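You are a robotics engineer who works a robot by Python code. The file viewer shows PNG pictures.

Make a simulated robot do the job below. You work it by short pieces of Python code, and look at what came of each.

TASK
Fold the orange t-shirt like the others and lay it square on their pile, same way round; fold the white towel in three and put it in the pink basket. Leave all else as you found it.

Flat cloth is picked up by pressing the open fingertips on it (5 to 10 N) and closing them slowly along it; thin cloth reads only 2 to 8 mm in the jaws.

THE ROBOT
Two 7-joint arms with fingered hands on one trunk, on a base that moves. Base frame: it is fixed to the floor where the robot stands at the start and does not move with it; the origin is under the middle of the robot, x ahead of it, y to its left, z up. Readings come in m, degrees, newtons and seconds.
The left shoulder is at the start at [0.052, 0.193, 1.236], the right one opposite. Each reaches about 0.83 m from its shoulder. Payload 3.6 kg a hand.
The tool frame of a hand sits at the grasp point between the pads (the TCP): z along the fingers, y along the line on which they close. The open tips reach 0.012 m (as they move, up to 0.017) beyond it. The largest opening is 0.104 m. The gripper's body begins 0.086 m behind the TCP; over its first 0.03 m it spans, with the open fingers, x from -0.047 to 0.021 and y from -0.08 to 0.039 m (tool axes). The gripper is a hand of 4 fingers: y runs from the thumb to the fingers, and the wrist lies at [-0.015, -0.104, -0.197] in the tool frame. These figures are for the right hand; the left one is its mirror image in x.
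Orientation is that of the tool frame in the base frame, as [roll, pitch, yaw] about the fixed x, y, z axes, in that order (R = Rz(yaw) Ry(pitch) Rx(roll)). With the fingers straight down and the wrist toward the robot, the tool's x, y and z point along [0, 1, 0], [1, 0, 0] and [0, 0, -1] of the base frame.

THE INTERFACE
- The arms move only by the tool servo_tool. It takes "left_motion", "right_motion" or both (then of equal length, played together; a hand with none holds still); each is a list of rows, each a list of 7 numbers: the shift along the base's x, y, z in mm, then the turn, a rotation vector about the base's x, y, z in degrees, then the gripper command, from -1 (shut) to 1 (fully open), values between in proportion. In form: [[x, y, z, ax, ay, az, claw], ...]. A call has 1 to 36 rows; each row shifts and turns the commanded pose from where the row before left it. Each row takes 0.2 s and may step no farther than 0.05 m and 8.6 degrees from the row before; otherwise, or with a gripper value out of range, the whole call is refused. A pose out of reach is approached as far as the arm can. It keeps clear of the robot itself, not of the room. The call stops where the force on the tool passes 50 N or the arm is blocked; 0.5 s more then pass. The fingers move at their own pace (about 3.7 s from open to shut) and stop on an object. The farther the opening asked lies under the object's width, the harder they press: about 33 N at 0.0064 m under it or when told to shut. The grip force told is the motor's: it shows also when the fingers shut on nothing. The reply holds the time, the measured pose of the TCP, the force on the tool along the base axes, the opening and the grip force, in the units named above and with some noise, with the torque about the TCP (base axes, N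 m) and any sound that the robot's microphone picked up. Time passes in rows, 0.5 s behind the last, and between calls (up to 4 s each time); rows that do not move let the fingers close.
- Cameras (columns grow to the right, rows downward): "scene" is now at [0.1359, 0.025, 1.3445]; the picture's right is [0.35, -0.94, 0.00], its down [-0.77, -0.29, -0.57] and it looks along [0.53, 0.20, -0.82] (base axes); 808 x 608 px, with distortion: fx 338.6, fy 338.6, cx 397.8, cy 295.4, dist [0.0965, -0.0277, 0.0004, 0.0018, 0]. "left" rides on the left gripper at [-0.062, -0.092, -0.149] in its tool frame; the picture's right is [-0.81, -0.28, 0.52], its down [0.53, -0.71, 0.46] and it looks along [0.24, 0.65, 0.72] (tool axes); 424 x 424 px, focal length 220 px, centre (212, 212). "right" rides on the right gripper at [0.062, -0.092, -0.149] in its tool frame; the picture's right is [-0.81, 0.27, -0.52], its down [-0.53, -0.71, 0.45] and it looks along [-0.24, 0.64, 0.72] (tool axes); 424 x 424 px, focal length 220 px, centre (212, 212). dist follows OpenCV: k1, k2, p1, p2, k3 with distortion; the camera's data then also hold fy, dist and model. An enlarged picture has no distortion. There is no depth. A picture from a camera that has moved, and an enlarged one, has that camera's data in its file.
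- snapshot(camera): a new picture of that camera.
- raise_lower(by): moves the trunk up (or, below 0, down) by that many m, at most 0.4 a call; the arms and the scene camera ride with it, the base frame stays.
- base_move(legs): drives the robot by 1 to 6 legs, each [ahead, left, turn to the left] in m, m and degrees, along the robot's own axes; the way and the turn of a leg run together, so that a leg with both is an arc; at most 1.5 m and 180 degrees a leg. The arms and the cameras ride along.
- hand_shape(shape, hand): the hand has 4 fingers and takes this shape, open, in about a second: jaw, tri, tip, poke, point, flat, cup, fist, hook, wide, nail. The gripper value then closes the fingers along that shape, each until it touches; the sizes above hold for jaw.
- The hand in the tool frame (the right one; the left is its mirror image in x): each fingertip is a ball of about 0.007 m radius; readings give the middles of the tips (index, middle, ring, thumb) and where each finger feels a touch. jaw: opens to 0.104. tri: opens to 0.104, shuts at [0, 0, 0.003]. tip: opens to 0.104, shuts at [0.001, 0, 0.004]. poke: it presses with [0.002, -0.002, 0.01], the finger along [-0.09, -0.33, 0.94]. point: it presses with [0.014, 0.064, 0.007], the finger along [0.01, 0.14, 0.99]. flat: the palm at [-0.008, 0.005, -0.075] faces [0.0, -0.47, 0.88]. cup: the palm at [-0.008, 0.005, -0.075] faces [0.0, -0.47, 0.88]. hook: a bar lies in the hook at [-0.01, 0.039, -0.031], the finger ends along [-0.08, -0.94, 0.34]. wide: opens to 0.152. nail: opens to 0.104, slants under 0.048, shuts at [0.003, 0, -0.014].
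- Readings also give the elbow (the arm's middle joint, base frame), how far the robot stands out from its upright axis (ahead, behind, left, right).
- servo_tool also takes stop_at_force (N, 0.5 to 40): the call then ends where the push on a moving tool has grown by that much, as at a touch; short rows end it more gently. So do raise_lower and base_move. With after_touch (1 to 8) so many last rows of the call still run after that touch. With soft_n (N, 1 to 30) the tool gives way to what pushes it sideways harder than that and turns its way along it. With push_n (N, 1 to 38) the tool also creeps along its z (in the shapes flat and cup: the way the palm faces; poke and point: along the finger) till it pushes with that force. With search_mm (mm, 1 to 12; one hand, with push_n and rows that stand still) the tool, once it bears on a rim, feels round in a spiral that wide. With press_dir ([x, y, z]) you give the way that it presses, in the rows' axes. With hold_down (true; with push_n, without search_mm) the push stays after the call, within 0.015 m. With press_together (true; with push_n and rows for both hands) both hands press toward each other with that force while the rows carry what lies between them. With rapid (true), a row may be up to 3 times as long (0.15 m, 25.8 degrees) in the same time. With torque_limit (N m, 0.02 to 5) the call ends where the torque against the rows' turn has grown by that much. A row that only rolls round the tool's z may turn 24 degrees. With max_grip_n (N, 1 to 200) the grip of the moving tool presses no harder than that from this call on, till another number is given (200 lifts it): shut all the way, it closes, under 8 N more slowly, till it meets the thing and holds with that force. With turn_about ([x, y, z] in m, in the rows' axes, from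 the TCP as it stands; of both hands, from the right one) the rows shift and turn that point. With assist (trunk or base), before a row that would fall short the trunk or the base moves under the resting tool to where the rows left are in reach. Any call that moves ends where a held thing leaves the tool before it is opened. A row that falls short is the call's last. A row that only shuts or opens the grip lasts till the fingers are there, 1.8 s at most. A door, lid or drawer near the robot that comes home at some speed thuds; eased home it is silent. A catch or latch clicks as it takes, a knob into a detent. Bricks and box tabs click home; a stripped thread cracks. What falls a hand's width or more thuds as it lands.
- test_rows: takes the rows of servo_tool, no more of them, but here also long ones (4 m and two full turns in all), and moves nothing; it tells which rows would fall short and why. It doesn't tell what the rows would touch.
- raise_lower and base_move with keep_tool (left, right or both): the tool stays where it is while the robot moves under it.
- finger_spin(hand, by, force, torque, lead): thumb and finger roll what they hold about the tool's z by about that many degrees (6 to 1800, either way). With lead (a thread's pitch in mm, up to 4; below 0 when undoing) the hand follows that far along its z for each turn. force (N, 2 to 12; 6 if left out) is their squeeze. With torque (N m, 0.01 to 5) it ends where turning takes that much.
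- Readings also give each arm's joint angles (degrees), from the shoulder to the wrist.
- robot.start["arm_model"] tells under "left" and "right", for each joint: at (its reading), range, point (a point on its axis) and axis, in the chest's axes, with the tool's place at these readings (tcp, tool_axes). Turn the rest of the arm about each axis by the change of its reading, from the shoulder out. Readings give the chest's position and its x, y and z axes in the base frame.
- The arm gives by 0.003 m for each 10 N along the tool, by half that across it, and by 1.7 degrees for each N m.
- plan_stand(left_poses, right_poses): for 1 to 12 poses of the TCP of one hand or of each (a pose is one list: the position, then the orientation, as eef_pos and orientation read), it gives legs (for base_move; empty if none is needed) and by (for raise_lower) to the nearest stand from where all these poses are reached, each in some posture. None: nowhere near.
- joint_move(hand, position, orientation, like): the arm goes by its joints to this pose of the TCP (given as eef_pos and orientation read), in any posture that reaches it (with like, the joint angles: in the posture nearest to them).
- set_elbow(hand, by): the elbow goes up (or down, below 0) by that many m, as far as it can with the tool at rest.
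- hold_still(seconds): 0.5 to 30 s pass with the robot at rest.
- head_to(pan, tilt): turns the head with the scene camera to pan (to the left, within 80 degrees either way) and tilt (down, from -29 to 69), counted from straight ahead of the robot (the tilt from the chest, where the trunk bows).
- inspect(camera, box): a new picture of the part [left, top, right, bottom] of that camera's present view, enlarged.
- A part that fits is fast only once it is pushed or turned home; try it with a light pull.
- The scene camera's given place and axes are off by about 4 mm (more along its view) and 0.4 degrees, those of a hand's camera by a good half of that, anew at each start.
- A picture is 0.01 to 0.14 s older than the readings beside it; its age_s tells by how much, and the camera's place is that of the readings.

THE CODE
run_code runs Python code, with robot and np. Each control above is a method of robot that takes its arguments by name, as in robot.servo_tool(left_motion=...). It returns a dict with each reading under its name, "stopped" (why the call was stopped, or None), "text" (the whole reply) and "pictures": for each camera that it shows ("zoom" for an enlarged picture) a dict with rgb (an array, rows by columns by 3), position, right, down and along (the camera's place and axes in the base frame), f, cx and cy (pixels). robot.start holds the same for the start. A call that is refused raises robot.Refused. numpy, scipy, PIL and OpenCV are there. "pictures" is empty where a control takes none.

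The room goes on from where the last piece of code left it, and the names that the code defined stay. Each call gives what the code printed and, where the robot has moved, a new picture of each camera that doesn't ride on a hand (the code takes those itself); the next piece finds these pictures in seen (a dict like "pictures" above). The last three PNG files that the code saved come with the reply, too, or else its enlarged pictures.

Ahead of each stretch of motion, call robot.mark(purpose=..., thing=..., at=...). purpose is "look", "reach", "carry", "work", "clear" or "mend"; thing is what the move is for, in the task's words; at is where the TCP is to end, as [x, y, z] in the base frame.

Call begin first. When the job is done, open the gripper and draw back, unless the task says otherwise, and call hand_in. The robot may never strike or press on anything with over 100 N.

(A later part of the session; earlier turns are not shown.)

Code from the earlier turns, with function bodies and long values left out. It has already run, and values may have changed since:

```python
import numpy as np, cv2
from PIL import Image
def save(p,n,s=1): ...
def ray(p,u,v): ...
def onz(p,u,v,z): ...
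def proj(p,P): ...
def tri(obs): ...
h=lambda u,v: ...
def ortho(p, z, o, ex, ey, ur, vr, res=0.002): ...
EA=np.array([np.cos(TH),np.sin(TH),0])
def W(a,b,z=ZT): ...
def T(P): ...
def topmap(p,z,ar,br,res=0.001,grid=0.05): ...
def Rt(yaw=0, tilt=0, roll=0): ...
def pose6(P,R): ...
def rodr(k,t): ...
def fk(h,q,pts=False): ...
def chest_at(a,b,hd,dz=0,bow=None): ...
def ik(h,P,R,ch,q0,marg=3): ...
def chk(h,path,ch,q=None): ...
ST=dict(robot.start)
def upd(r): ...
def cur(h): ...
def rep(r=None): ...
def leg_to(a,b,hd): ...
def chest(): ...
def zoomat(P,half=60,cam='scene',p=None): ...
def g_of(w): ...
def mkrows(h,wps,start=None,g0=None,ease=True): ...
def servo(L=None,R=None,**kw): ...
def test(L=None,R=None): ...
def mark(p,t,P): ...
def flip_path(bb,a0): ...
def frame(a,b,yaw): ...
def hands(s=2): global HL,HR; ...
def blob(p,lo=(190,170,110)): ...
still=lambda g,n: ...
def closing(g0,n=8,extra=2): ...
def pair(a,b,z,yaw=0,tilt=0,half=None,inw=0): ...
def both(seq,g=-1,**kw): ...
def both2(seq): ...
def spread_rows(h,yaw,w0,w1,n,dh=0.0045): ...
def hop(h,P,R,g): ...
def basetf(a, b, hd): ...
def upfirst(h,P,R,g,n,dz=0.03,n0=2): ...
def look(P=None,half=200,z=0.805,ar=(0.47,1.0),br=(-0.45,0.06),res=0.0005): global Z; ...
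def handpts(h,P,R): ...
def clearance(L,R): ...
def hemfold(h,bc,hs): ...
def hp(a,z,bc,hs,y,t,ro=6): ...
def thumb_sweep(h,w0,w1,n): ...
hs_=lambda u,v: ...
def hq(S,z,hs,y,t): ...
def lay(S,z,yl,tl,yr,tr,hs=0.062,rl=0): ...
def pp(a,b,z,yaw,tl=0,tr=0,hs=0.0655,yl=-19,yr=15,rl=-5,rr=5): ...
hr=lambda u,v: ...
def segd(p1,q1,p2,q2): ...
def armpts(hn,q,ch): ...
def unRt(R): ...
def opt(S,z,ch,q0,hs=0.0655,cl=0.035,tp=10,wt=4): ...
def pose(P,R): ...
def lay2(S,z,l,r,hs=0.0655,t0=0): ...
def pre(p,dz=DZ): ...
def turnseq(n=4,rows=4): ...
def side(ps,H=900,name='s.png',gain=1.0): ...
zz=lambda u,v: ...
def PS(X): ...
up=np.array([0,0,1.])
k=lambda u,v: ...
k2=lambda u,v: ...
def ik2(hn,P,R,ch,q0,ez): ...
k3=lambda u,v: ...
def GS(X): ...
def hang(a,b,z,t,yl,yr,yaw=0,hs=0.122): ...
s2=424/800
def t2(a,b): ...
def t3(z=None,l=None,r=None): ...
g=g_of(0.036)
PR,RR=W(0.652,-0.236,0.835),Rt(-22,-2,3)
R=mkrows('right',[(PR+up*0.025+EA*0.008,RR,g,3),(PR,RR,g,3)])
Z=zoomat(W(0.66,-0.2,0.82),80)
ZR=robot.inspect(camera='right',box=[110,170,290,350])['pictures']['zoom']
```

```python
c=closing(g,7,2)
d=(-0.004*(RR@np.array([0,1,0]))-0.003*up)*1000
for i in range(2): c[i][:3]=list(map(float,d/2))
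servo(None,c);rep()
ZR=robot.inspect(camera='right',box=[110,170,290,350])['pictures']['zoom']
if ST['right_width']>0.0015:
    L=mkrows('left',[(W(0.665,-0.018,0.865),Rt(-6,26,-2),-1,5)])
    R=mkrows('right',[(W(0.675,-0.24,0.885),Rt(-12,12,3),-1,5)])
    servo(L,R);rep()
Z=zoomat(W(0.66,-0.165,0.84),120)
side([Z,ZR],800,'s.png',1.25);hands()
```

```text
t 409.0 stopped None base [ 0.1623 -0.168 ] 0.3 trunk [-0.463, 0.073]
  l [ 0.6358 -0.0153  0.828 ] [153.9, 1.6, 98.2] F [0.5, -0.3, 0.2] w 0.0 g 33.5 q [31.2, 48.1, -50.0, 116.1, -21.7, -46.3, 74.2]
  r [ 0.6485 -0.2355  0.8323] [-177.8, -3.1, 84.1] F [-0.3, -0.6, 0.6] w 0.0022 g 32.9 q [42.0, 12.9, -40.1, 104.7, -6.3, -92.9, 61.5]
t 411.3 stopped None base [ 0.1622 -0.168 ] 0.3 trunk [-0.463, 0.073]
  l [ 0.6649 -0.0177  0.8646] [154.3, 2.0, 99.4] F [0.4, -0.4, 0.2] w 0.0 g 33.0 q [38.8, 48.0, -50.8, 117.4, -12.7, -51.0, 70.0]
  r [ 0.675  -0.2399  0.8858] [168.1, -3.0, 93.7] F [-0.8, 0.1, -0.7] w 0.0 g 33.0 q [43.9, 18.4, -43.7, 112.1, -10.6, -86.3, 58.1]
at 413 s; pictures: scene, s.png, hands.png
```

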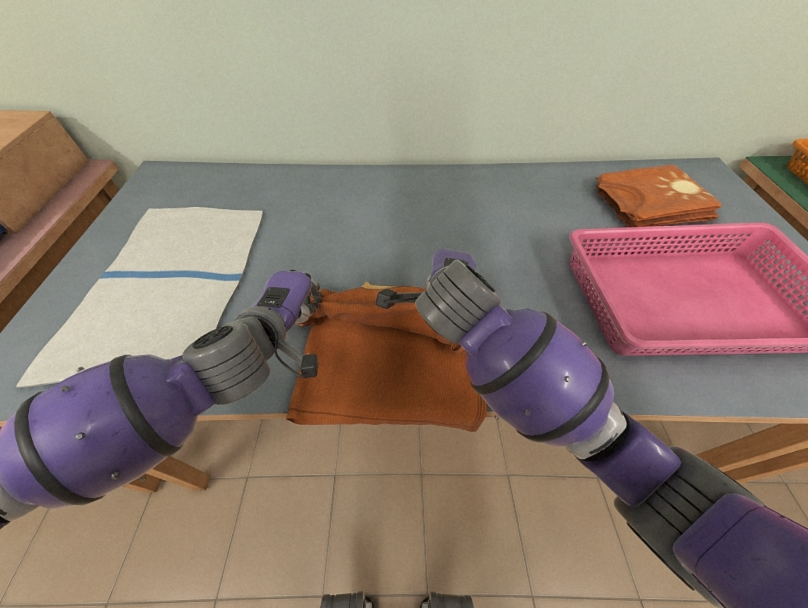

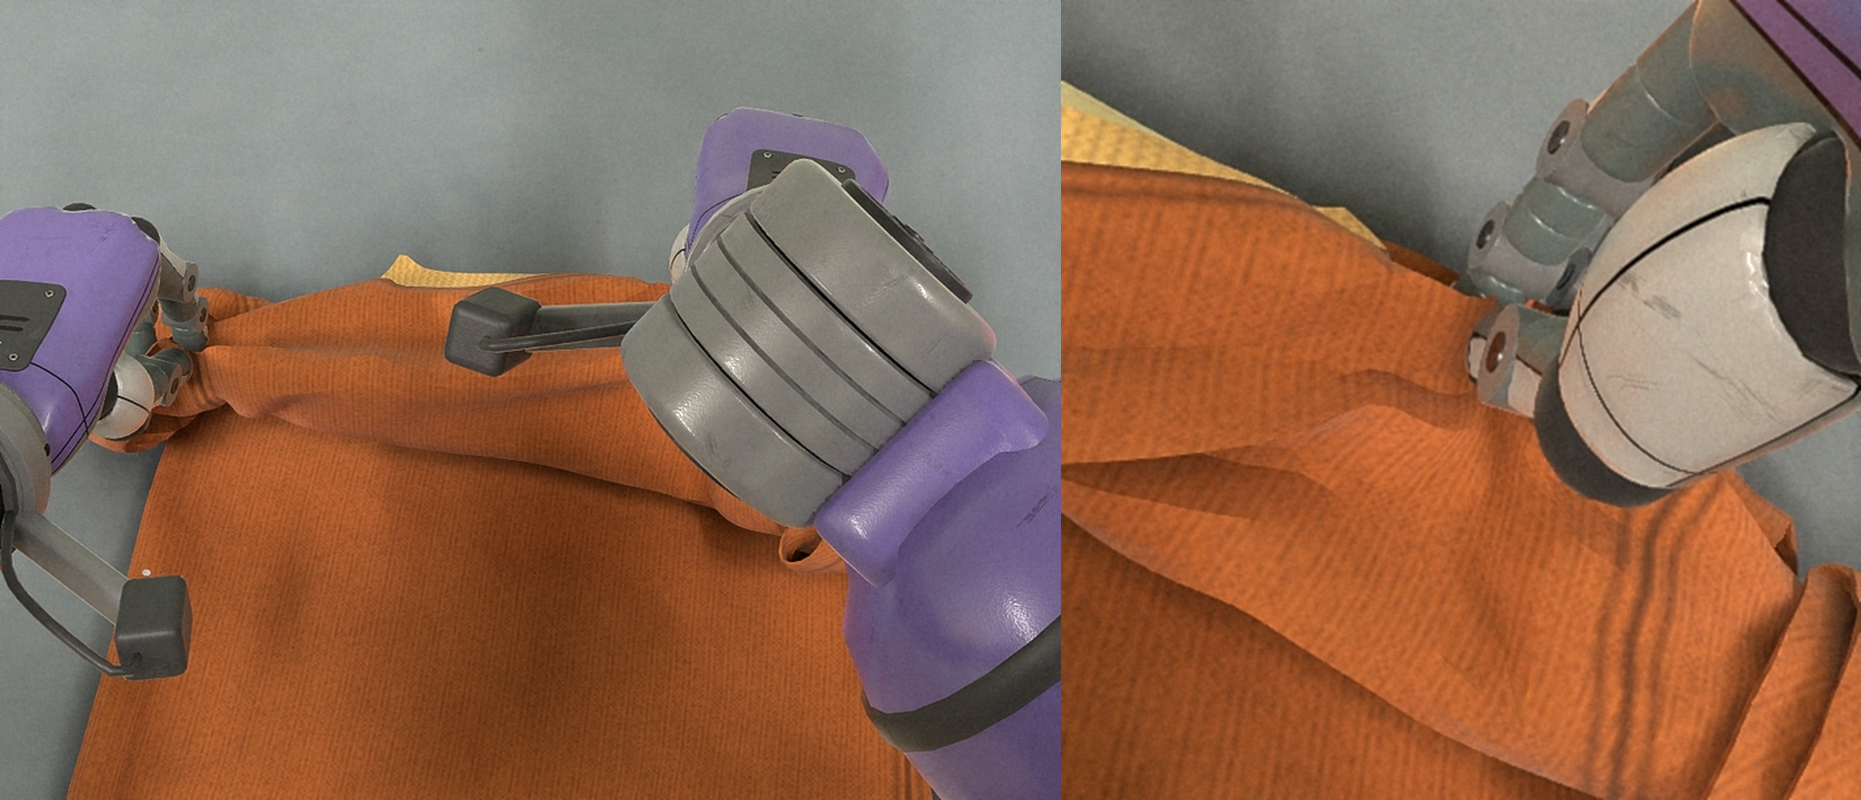

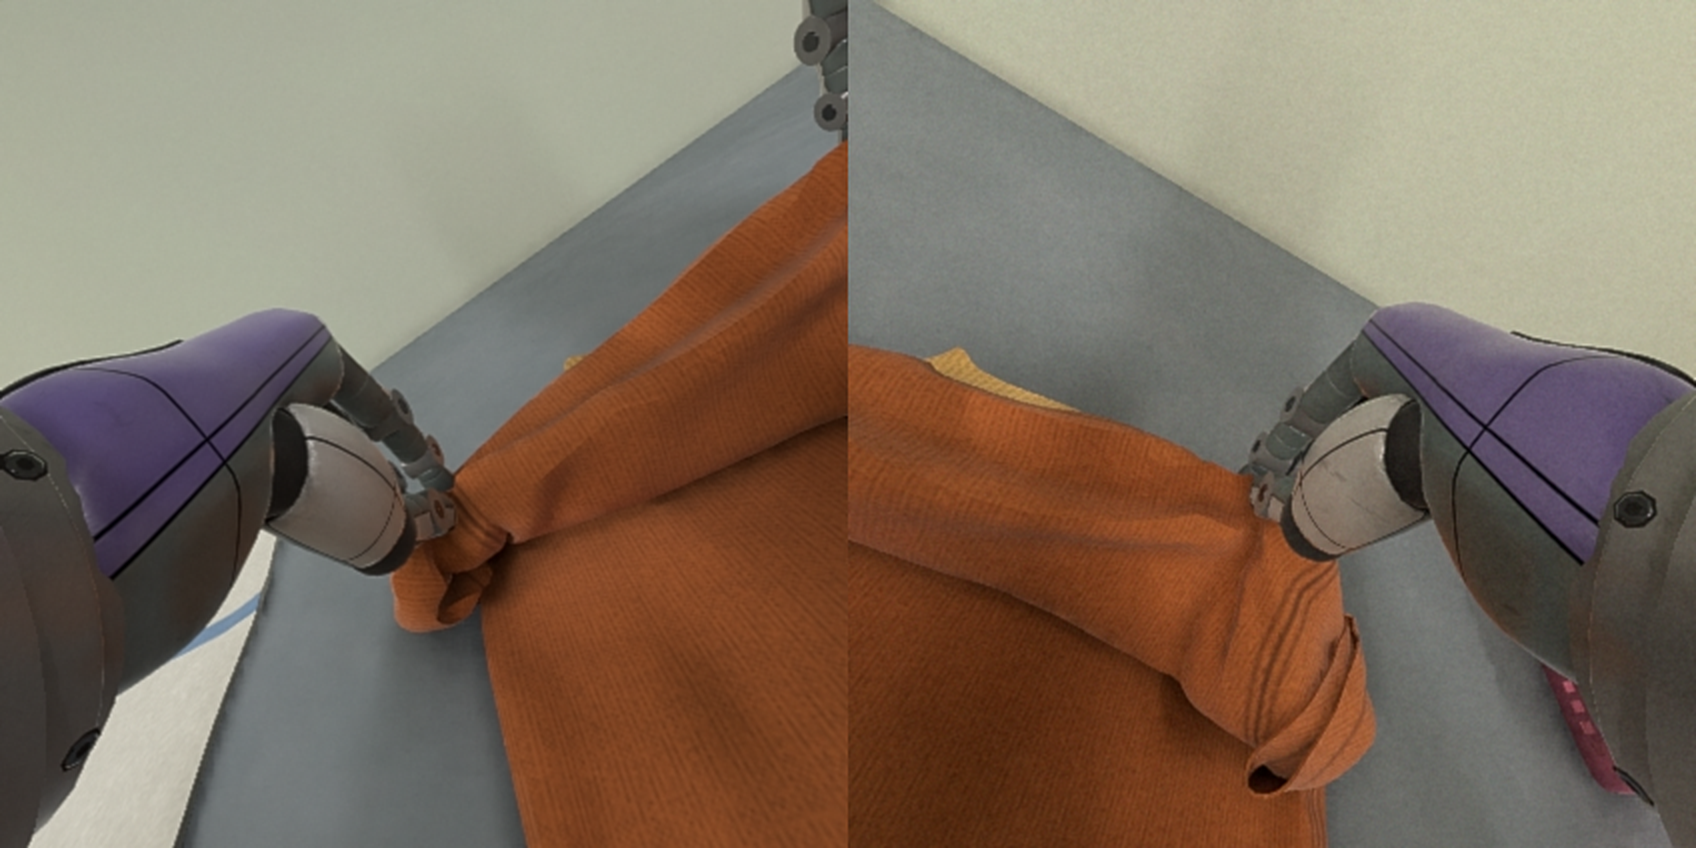

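```python
L=mkrows('left',[(W(0.69,-0.02,0.94),Rt(-6,30,-2),-1,3),(W(0.695,-0.02,0.995),Rt(-6,34,-2),-1,3)])
R=mkrows('right',[(W(0.70,-0.24,0.96),Rt(-5,24,3),-1,3),(W(0.705,-0.24,1.015),Rt(0,34,3),-1,3)])
mark('mend','orange t-shirt',W(0.705,-0.24,1.015))
servo(L,R);rep()
Z=zoomat(W(0.66,-0.165,0.88),170)
side([Z],900,'s.png',1.25);hands()
```

```text
t 415.1 stopped None base [ 0.1623 -0.1681] 0.3 trunk [-0.463, 0.073]
  l [ 0.6954 -0.0197  0.9956] [146.1, 2.1, 99.9] F [0.3, -0.8, -0.5] w 0.0 g 33.0 q [48.9, 50.3, -45.6, 128.2, -3.5, -60.5, 64.7]
  r [ 0.7048 -0.2397  1.015 ] [145.9, -3.1, 106.0] F [-1.3, 0.2, -2.0] w 0.0 g 33.0 q [48.8, 25.1, -43.0, 124.9, -14.0, -76.9, 52.7]
at 416 s; pictures: scene, s.png, hands.png
```

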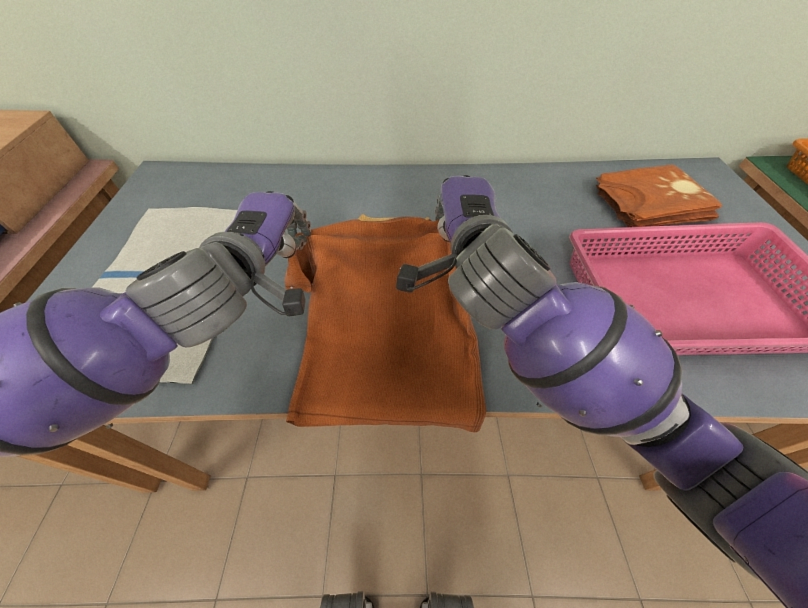

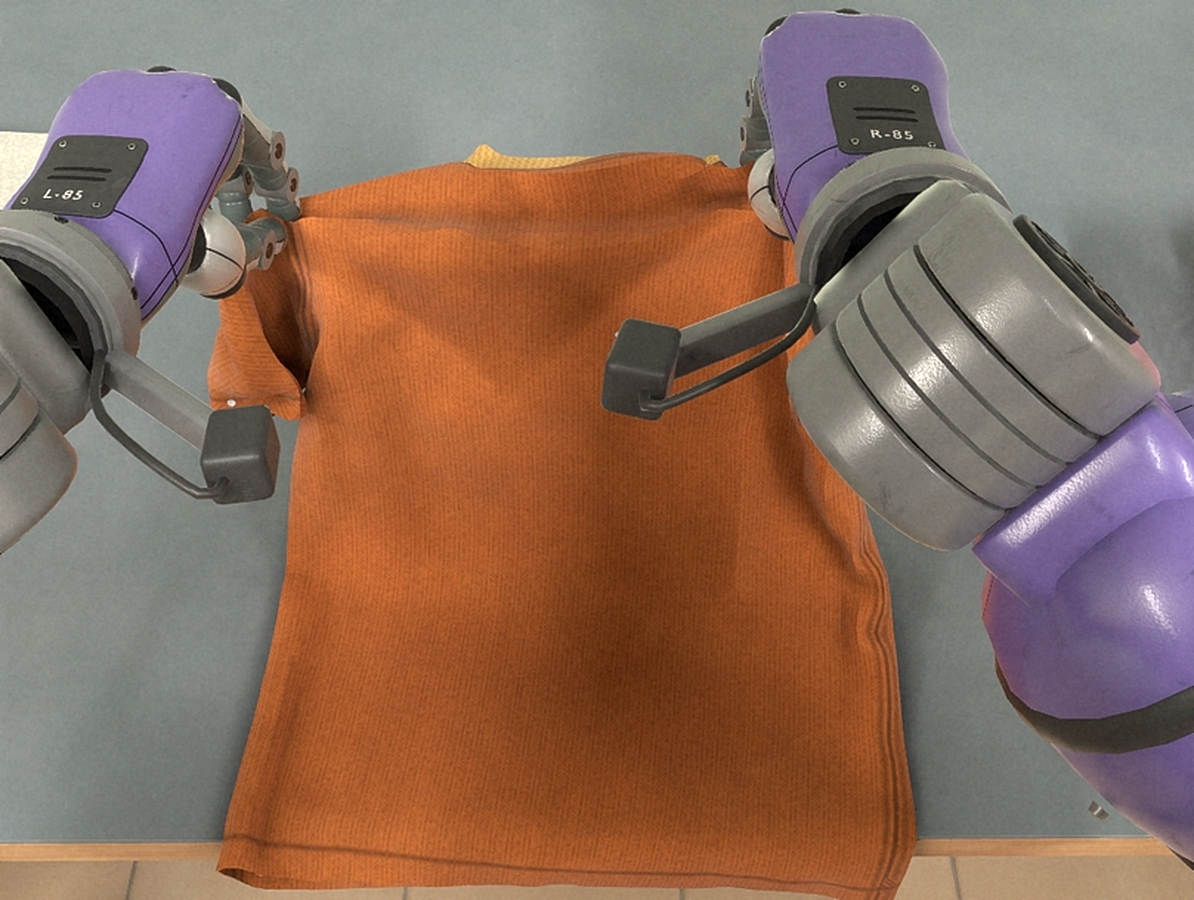

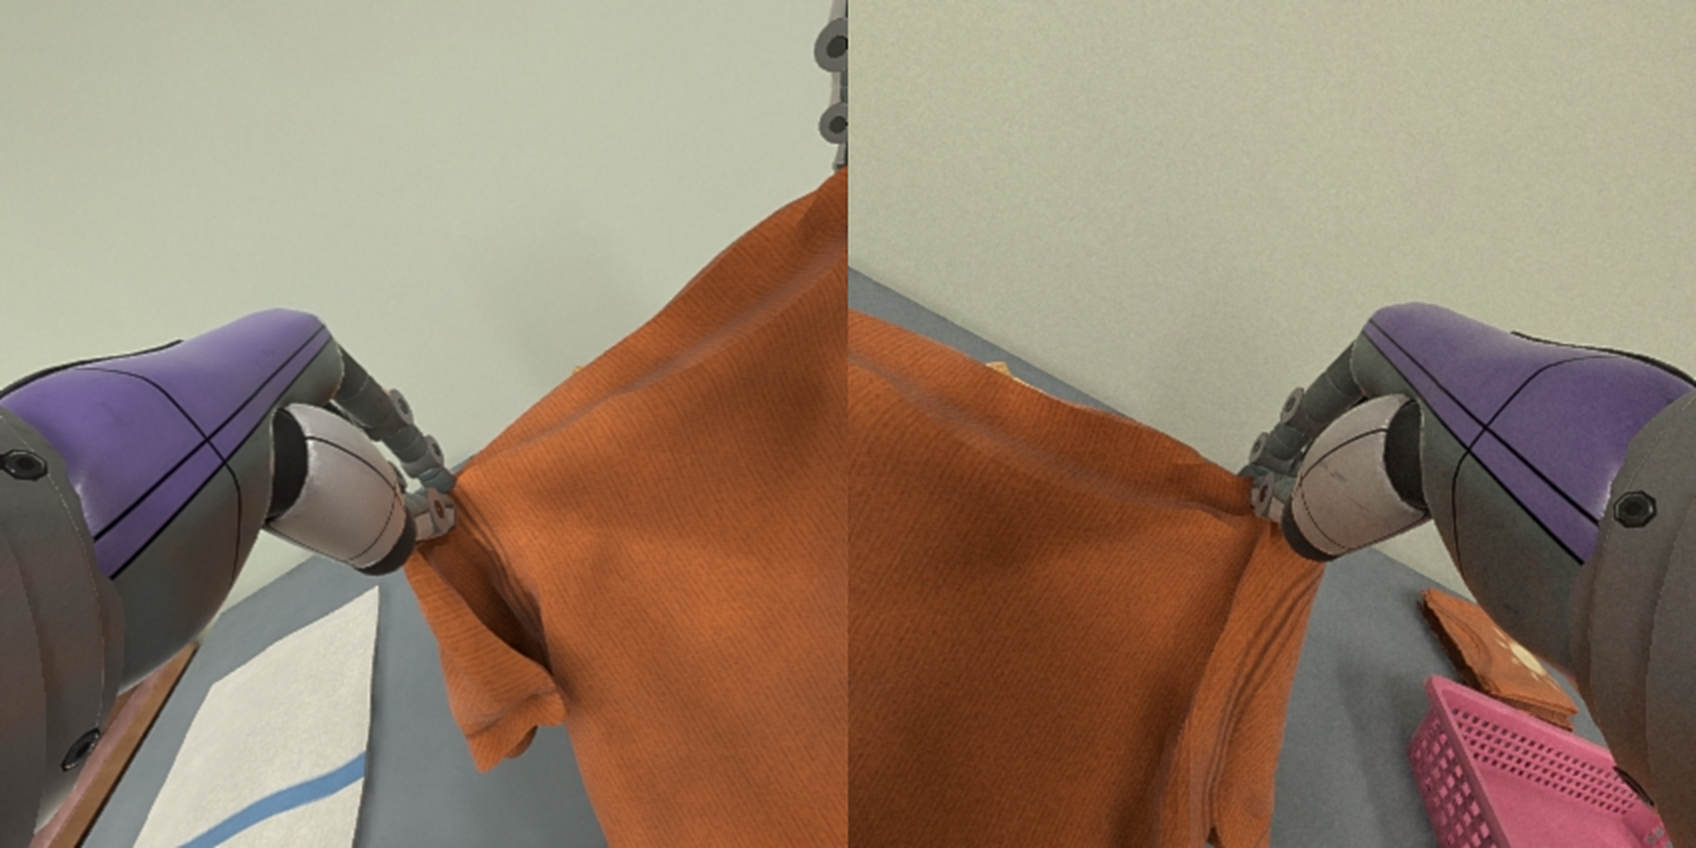

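```python
L=mkrows('left',[(W(0.78,-0.02,0.91),Rt(-6,34,-2),-1,4),(W(0.826,-0.02,0.855),Rt(-6,33,-2),-1,3),(W(0.826,-0.02,0.822),Rt(-6,32,-2),-1,3)])
R=mkrows('right',[(W(0.80,-0.24,0.92),Rt(0,34,3),-1,4),(W(0.852,-0.24,0.858),Rt(-2,33,3),-1,3),(W(0.852,-0.24,0.822),Rt(-2,32,3),-1,3)])
mark('mend','orange t-shirt',W(0.852,-0.24,0.822))
servo(L,R);rep()
Z=zoomat(W(0.66,-0.165,0.82),170)
side([Z],900,'s.png',1.25);hands()
```

```text
t 418.8 stopped None base [ 0.1623 -0.168 ] 0.3 trunk [-0.463, 0.073]
  l [ 0.826  -0.0208  0.8214] [147.6, 2.3, 100.2] F [0.6, -0.5, 0.4] w 0.0 g 33.2 q [53.1, 26.8, -48.0, 73.1, -20.4, -25.9, 69.9]
  r [ 0.8519 -0.2403  0.8218] [148.0, -2.9, 103.5] F [-1.5, 0.2, -1.1] w 0.0 g 33.4 q [55.8, 8.7, -43.1, 61.2, -33.2, -34.9, 72.8]
at 421 s; pictures: scene, s.png, hands.png
```

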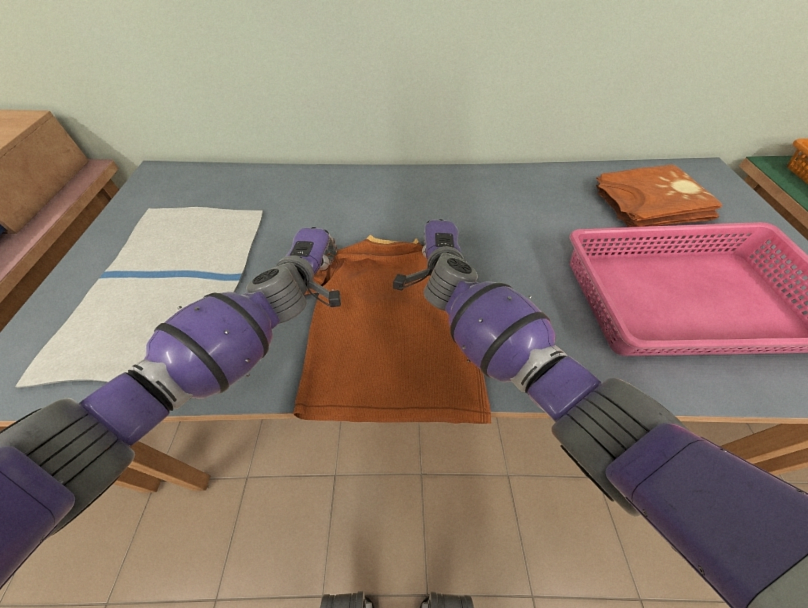

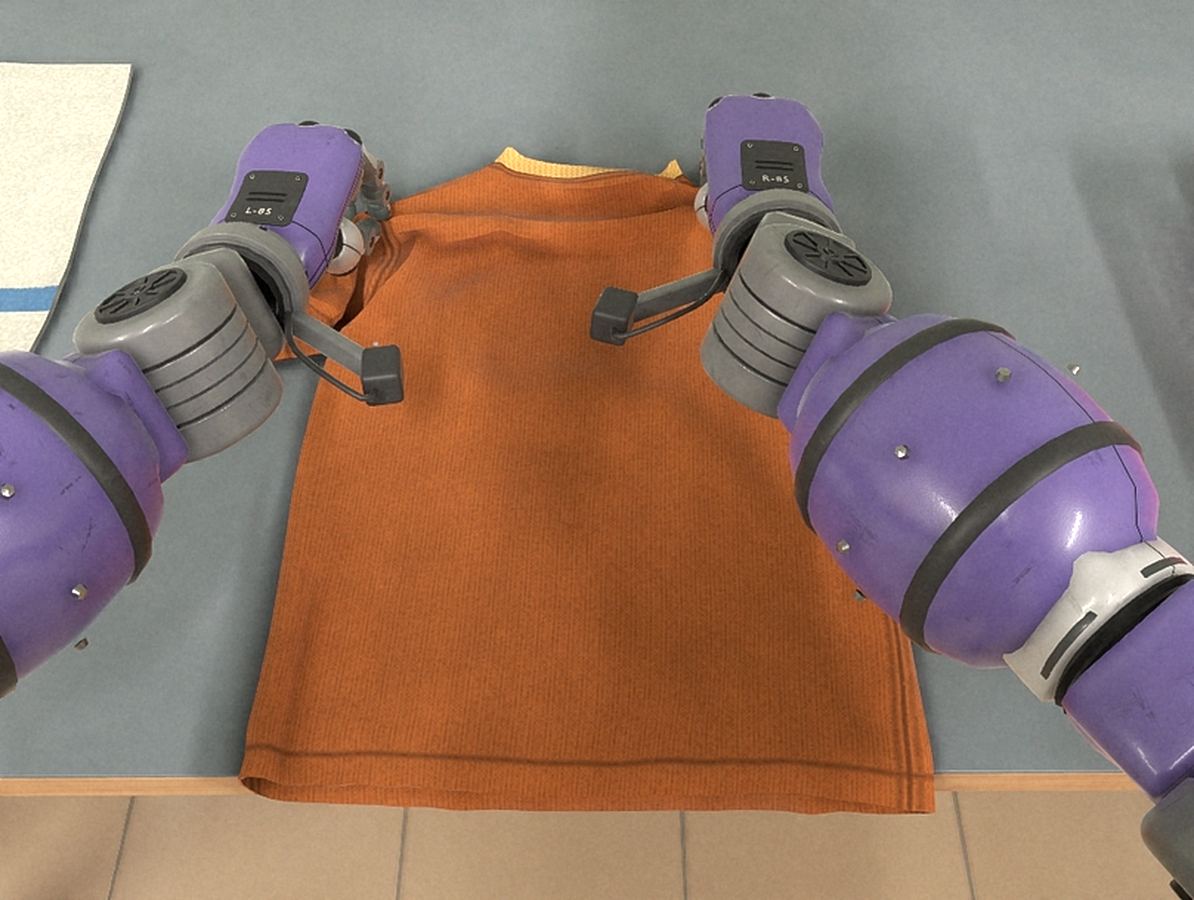

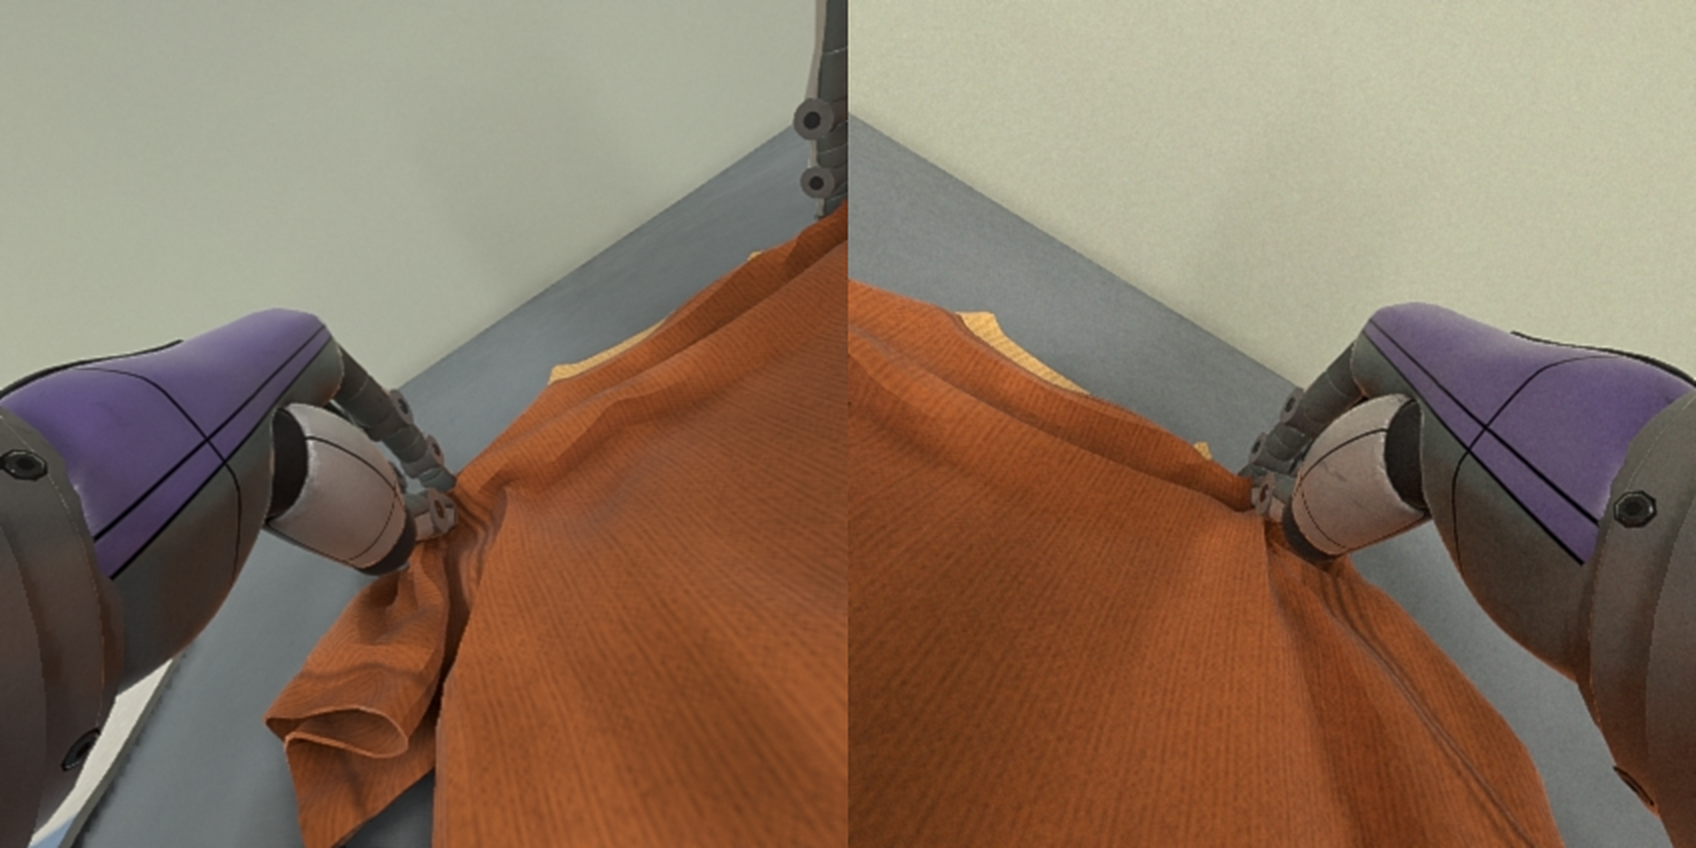

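```python
g=g_of(0.032)
mark('clear','orange t-shirt',W(0.80,-0.39,0.90))
servo(still(g,1),still(g,1))
L=mkrows('left',[(W(0.835,-0.015,0.855),Rt(-6,26,-2),g,2),(W(0.80,0.08,0.90),Rt(-12,8,-3),g,5)])
R=mkrows('right',[(W(0.86,-0.245,0.855),Rt(-2,26,3),g,2),(W(0.80,-0.39,0.90),Rt(12,8,3),g,5)])
servo(L,R);rep()
Z=zoomat(W(0.66,-0.165,0.82),170)
im=topmap(Z,0.808,(0.44,0.93),(-0.44,0.14),0.0005)
Image.fromarray(np.clip(im*1.25,0,255).astype(np.uint8)).save('top.png');hands()
```

```text
t 423.9 stopped None base [ 0.1622 -0.168 ] 0.3 trunk [-0.463, 0.073]
  l [0.7993 0.0801 0.8979] [172.1, 3.0, 93.9] F [0.0, -0.2, 0.5] w 0.033 g 0.1 q [81.4, 49.5, -71.9, 79.9, 56.2, -38.3, 26.6]
  r [ 0.7995 -0.3905  0.8976] [171.8, -2.9, 117.9] F [-0.6, -0.7, -0.2] w 0.0332 g 0.0 q [67.8, 41.5, -48.8, 81.5, 46.1, -49.1, 20.5]
at 424 s; pictures: scene, top.png, hands.png
```

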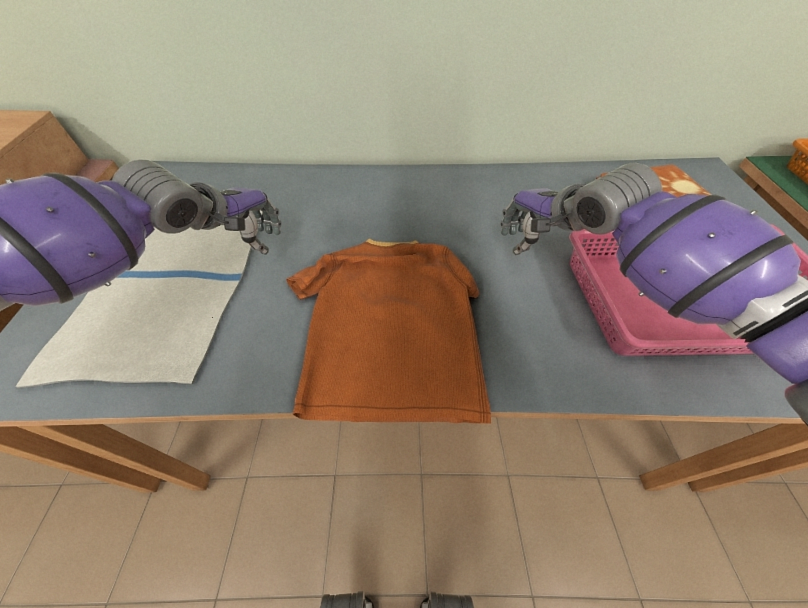

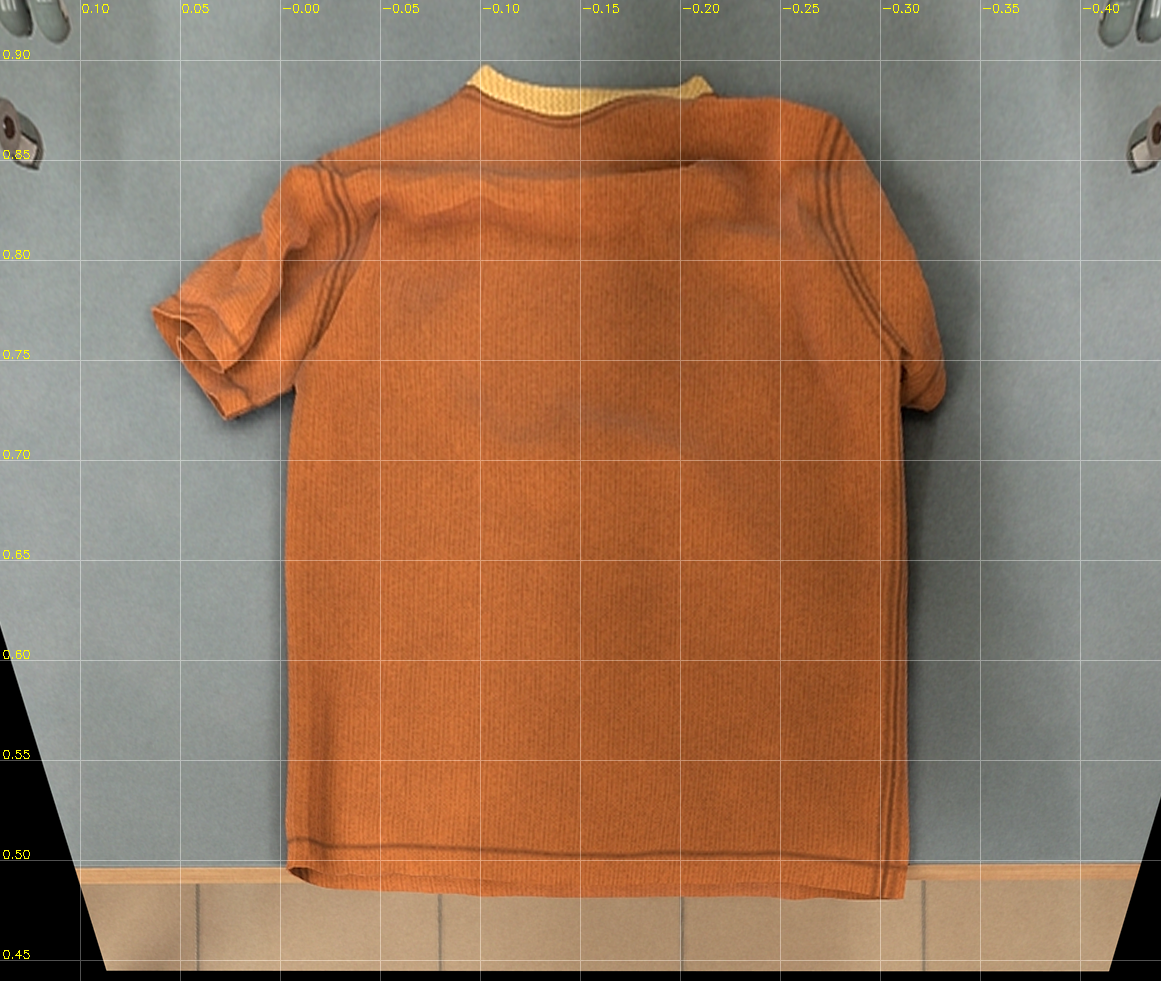

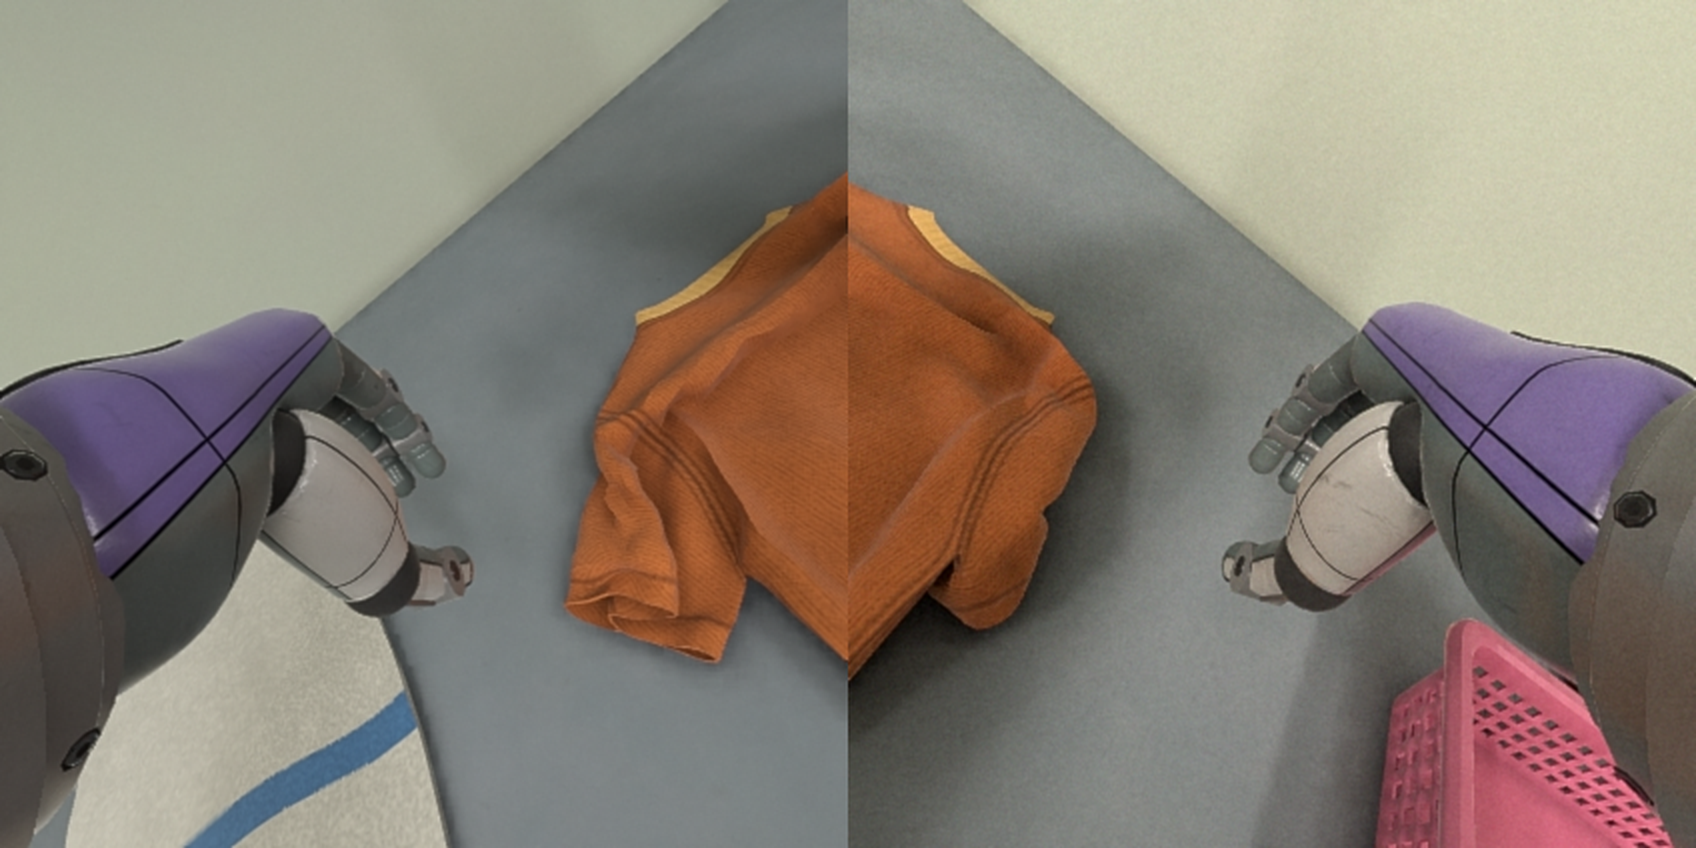

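```python
BC=-0.158
ch=chest()
pl=[(W(0.778,0.04,0.815),Rt(-62,4,-4)),(W(0.778,-0.07,0.92),Rt(-70,-10,-8)),(W(0.778,-0.176,0.83),Rt(-75,-25,-8))]
pr=[(W(0.525,-0.008,0.815),Rt(85,4,0)),(W(0.525,-0.07,0.865),Rt(85,20,0)),(W(0.525,-0.121,0.824),Rt(85,38,0))]
chk('left',pl,ch,ST['left_joint angles']);chk('right',pr,ch,ST['right_joint angles'])
pl=[(W(0.778,0.04,0.815),Rt(-62,4,4)),(W(0.778,-0.07,0.92),Rt(-70,-10,8)),(W(0.778,-0.176,0.83),Rt(-75,-25,12))]
chk('left',pl,ch,ST['left_joint angles'])
print(Rt(-75,0,12)[:,2]@EA)
ZL=robot.inspect(camera='left',box=[260,180,410,350])['pictures']['zoom']
Zs=zoomat(W(0.78,0.01,0.81),45)
side([Zs,ZL],800,'s.png',1.3)
```

```text
l [0.778 0.04  0.815] err 0 0.0 [ 78.  24. -47.  30.  94. -65. -76.] elb [0.47 0.13 1.09] wr [0.75 0.16 1.  ]
l [ 0.778 -0.07   0.92 ] err 0 0.0 [ 92.  13. -58.  35.  84. -79. -54.] elb [0.51 0.07 1.15] wr [0.8  0.01 1.13]
l [ 0.778 -0.176  0.83 ] err 34 4.8 [ 91. -11. -62.  11.  70. -71. -57.] elb [ 0.5  -0.06  1.14] wr [ 0.77 -0.14  1.06]
r [ 0.525 -0.008  0.815] err 0 0.0 [ 65.  12. -78.  93.  53. -52. -13.] elb [ 0.43 -0.4   1.01] wr [ 0.53 -0.13  1.  ]
r [ 0.525 -0.07   0.865] err 0 0.0 [ 61.  31. -71. 108.  69. -39. -27.] elb [ 0.4  -0.5   1.02] wr [ 0.53 -0.24  1.01]
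r [ 0.525 -0.121  0.824] err 0 0.0 [ 35.  31. -45.  96. 105. -44. -82.] elb [ 0.3  -0.5   0.97] wr [ 0.52 -0.33  0.92]
l [0.778 0.04  0.815] err 0 0.0 [ 73.  32. -54.  49.  94. -54. -69.] elb [0.44 0.17 1.08] wr [0.72 0.14 1.01]
l [ 0.778 -0.07   0.92 ] err 0 0.0 [ 87.  25. -65.  66.  74. -67. -39.] elb [0.49 0.13 1.13] wr [ 0.74 -0.01  1.13]
l [ 0.778 -0.176  0.83 ] err 0 0.0 [ 88.  -4. -76.  32.  63. -62. -39.] elb [ 0.5  -0.03  1.12] wr [ 0.74 -0.17  1.05]
0.20082727174830142
at 424 s; pictures: s.png
```

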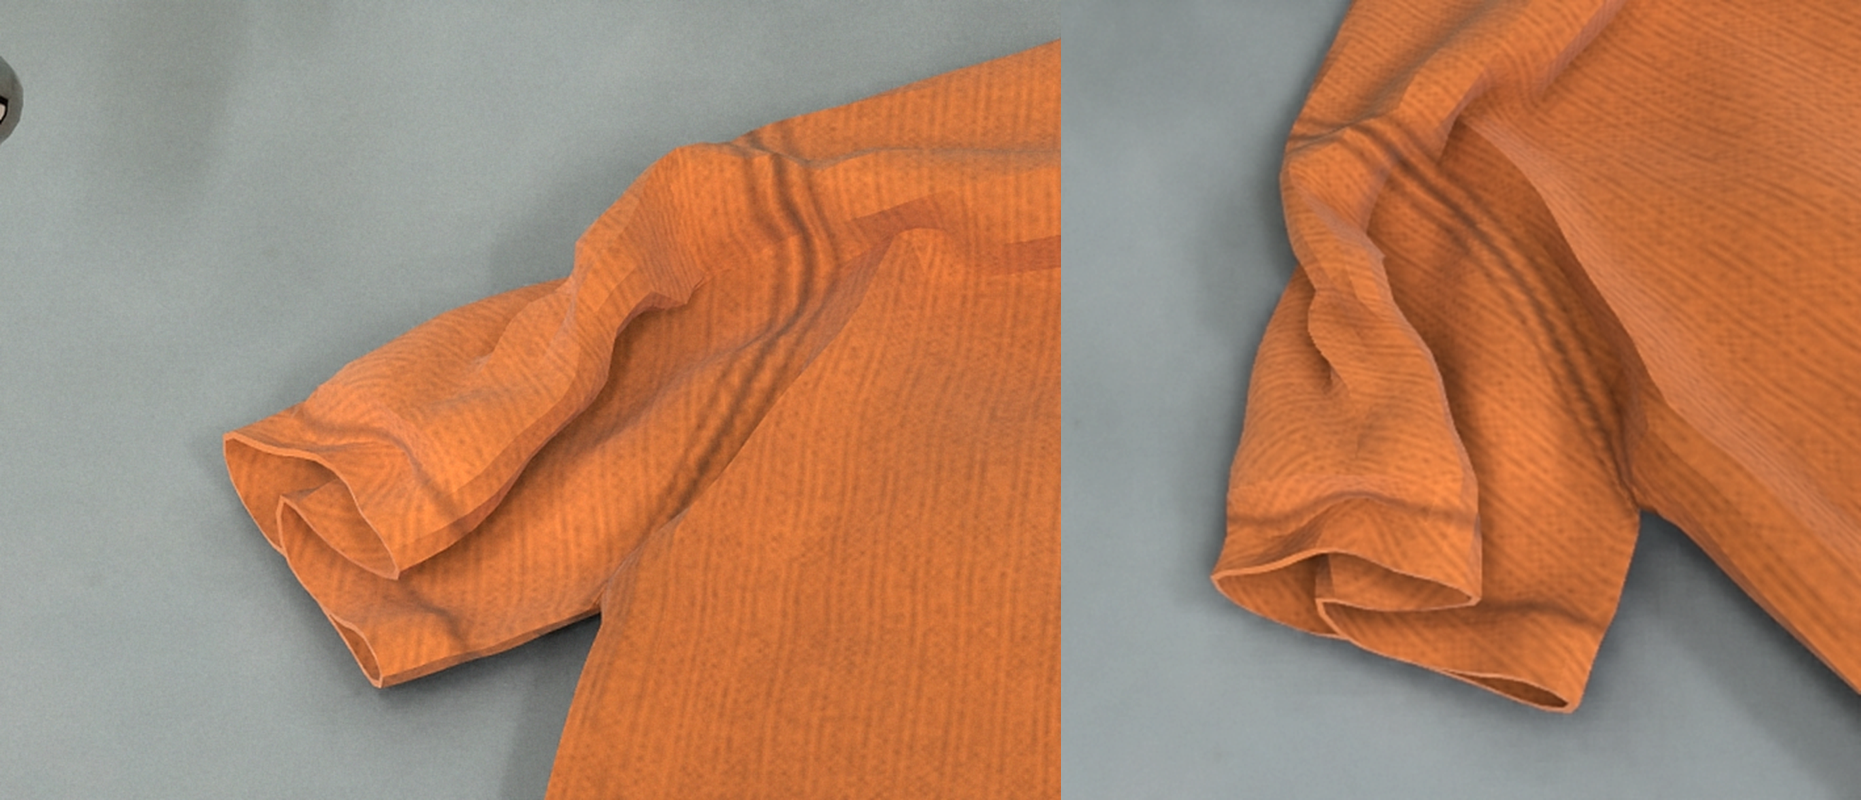

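```python
def t2g(A,a,B,b,H=800,off=1061):
    sa=A['rgb'].shape[0]/H;sb=B['rgb'].shape[0]/H
    X,r=tri([(A,a[0]*sa,a[1]*sa),(B,(b[0]-off)*sb,b[1]*sb)]);return T(X).round(3),r
for n,a,b in [('outer corner',(224,436),(1212,577)),('near corner',(397,576),(1479,601)),('bottom',(380,686),(1570,711)),('inner',(279,497),(1317,601)),('hem top',(385,432),(1360,497)),('armpit',(602,610),(1640,510)),('dimple',(490,355),(1333,380))]:
    print(n,t2g(Zs,a,ZL,b))
```

```text
outer corner (array([0.774, 0.064, 0.809]), [0.0004, 0.0004])
near corner (array([0.741, 0.027, 0.811]), [0.0, 0.0])
bottom (array([0.721, 0.028, 0.806]), [0.0002, 0.0002])
inner (array([0.757, 0.05 , 0.813]), [0.0003, 0.0003])
hem top (array([0.764, 0.031, 0.822]), [0.0002, 0.0002])
armpit (array([ 0.739, -0.007,  0.805]), [0.0001, 0.0001])
dimple (array([0.788, 0.017, 0.815]), [0.0004, 0.0004])
at 424 s; pictures: none, as the robot has not moved
```

```python
g=g_of(0.032)
PL,RL=W(0.757,0.030,0.821),Rt(-40,-3,0)
PR,RR=W(0.527,-0.009,0.821),Rt(85,4,0)
L=mkrows('left',[(W(0.765,0.04,0.865),Rt(-36,0,0),g,8),(PL+up*0.018,RL,g,4),(PL,RL,g,3)])
R=mkrows('right',[(W(0.66,-0.24,0.91),Rt(45,8,2),g,6),(W(0.535,-0.025,0.865),Rt(82,4,0),g,6),(PR,RR,g,3)])
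print(clearance(L,R));test(L,R)
```

```text
TOO BIG right 55.952093515857555 6.6898101876653016
[0.359 0.347 0.333 0.3   0.268 0.233 0.192 0.148 0.109 0.087 0.081 0.079 0.08  0.083 0.086]
every row is in reach
left fingertips at the last pose, as now bent (base frame): [[0.738, 0.221, 0.816], [0.745, 0.237, 0.816], [0.753, 0.252, 0.82], [0.698, 0.246, 0.819]]
right fingertips at the last pose, as now bent (base frame): [[0.498, 0.159, 0.818], [0.515, 0.161, 0.818], [0.532, 0.164, 0.821], [0.513, 0.113, 0.816]]
at 424 s; pictures: scene
```

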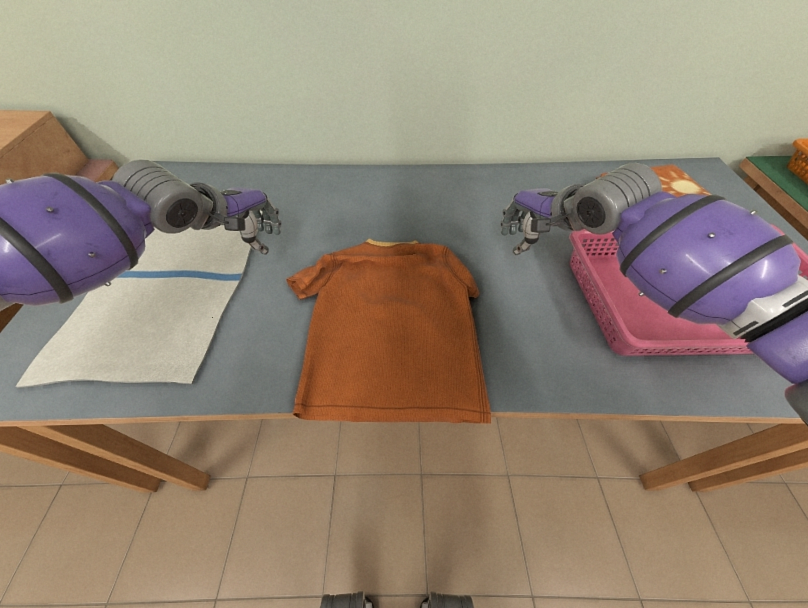

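```python
L=mkrows('left',[(W(0.765,0.04,0.865),Rt(-36,0,0),g,10),(PL+up*0.018,RL,g,4),(PL,RL,g,3)])
R=mkrows('right',[(W(0.66,-0.23,0.91),Rt(45,8,2),g,7),(W(0.535,-0.025,0.865),Rt(82,4,0),g,7),(PR,RR,g,3)])
mark('reach','orange t-shirt',PR)
servo(L,R);rep()
ZL=robot.inspect(camera='left',box=[134,170,314,350])['pictures']['zoom']
ZR=robot.inspect(camera='right',box=[110,170,290,350])['pictures']['zoom']
side([ZL,ZR],800,'s.png',1.25)
```

```text
t 427.7 stopped None base [ 0.1622 -0.168 ] 0.3 trunk [-0.463, 0.073]
  l [0.7571 0.0299 0.8208] [-176.7, -0.2, 65.7] F [0.2, -0.3, 0.7] w 0.033 g 0.0 q [81.2, 40.7, -78.1, 68.5, 81.5, -41.4, -17.7]
  r [ 0.5268 -0.008   0.8211] [176.5, 0.0, -169.2] F [-0.4, -0.6, 0.6] w 0.0332 g 0.0 q [65.8, 12.1, -77.5, 93.8, 53.6, -53.1, -12.1]
at 428 s; pictures: scene, s.png
```

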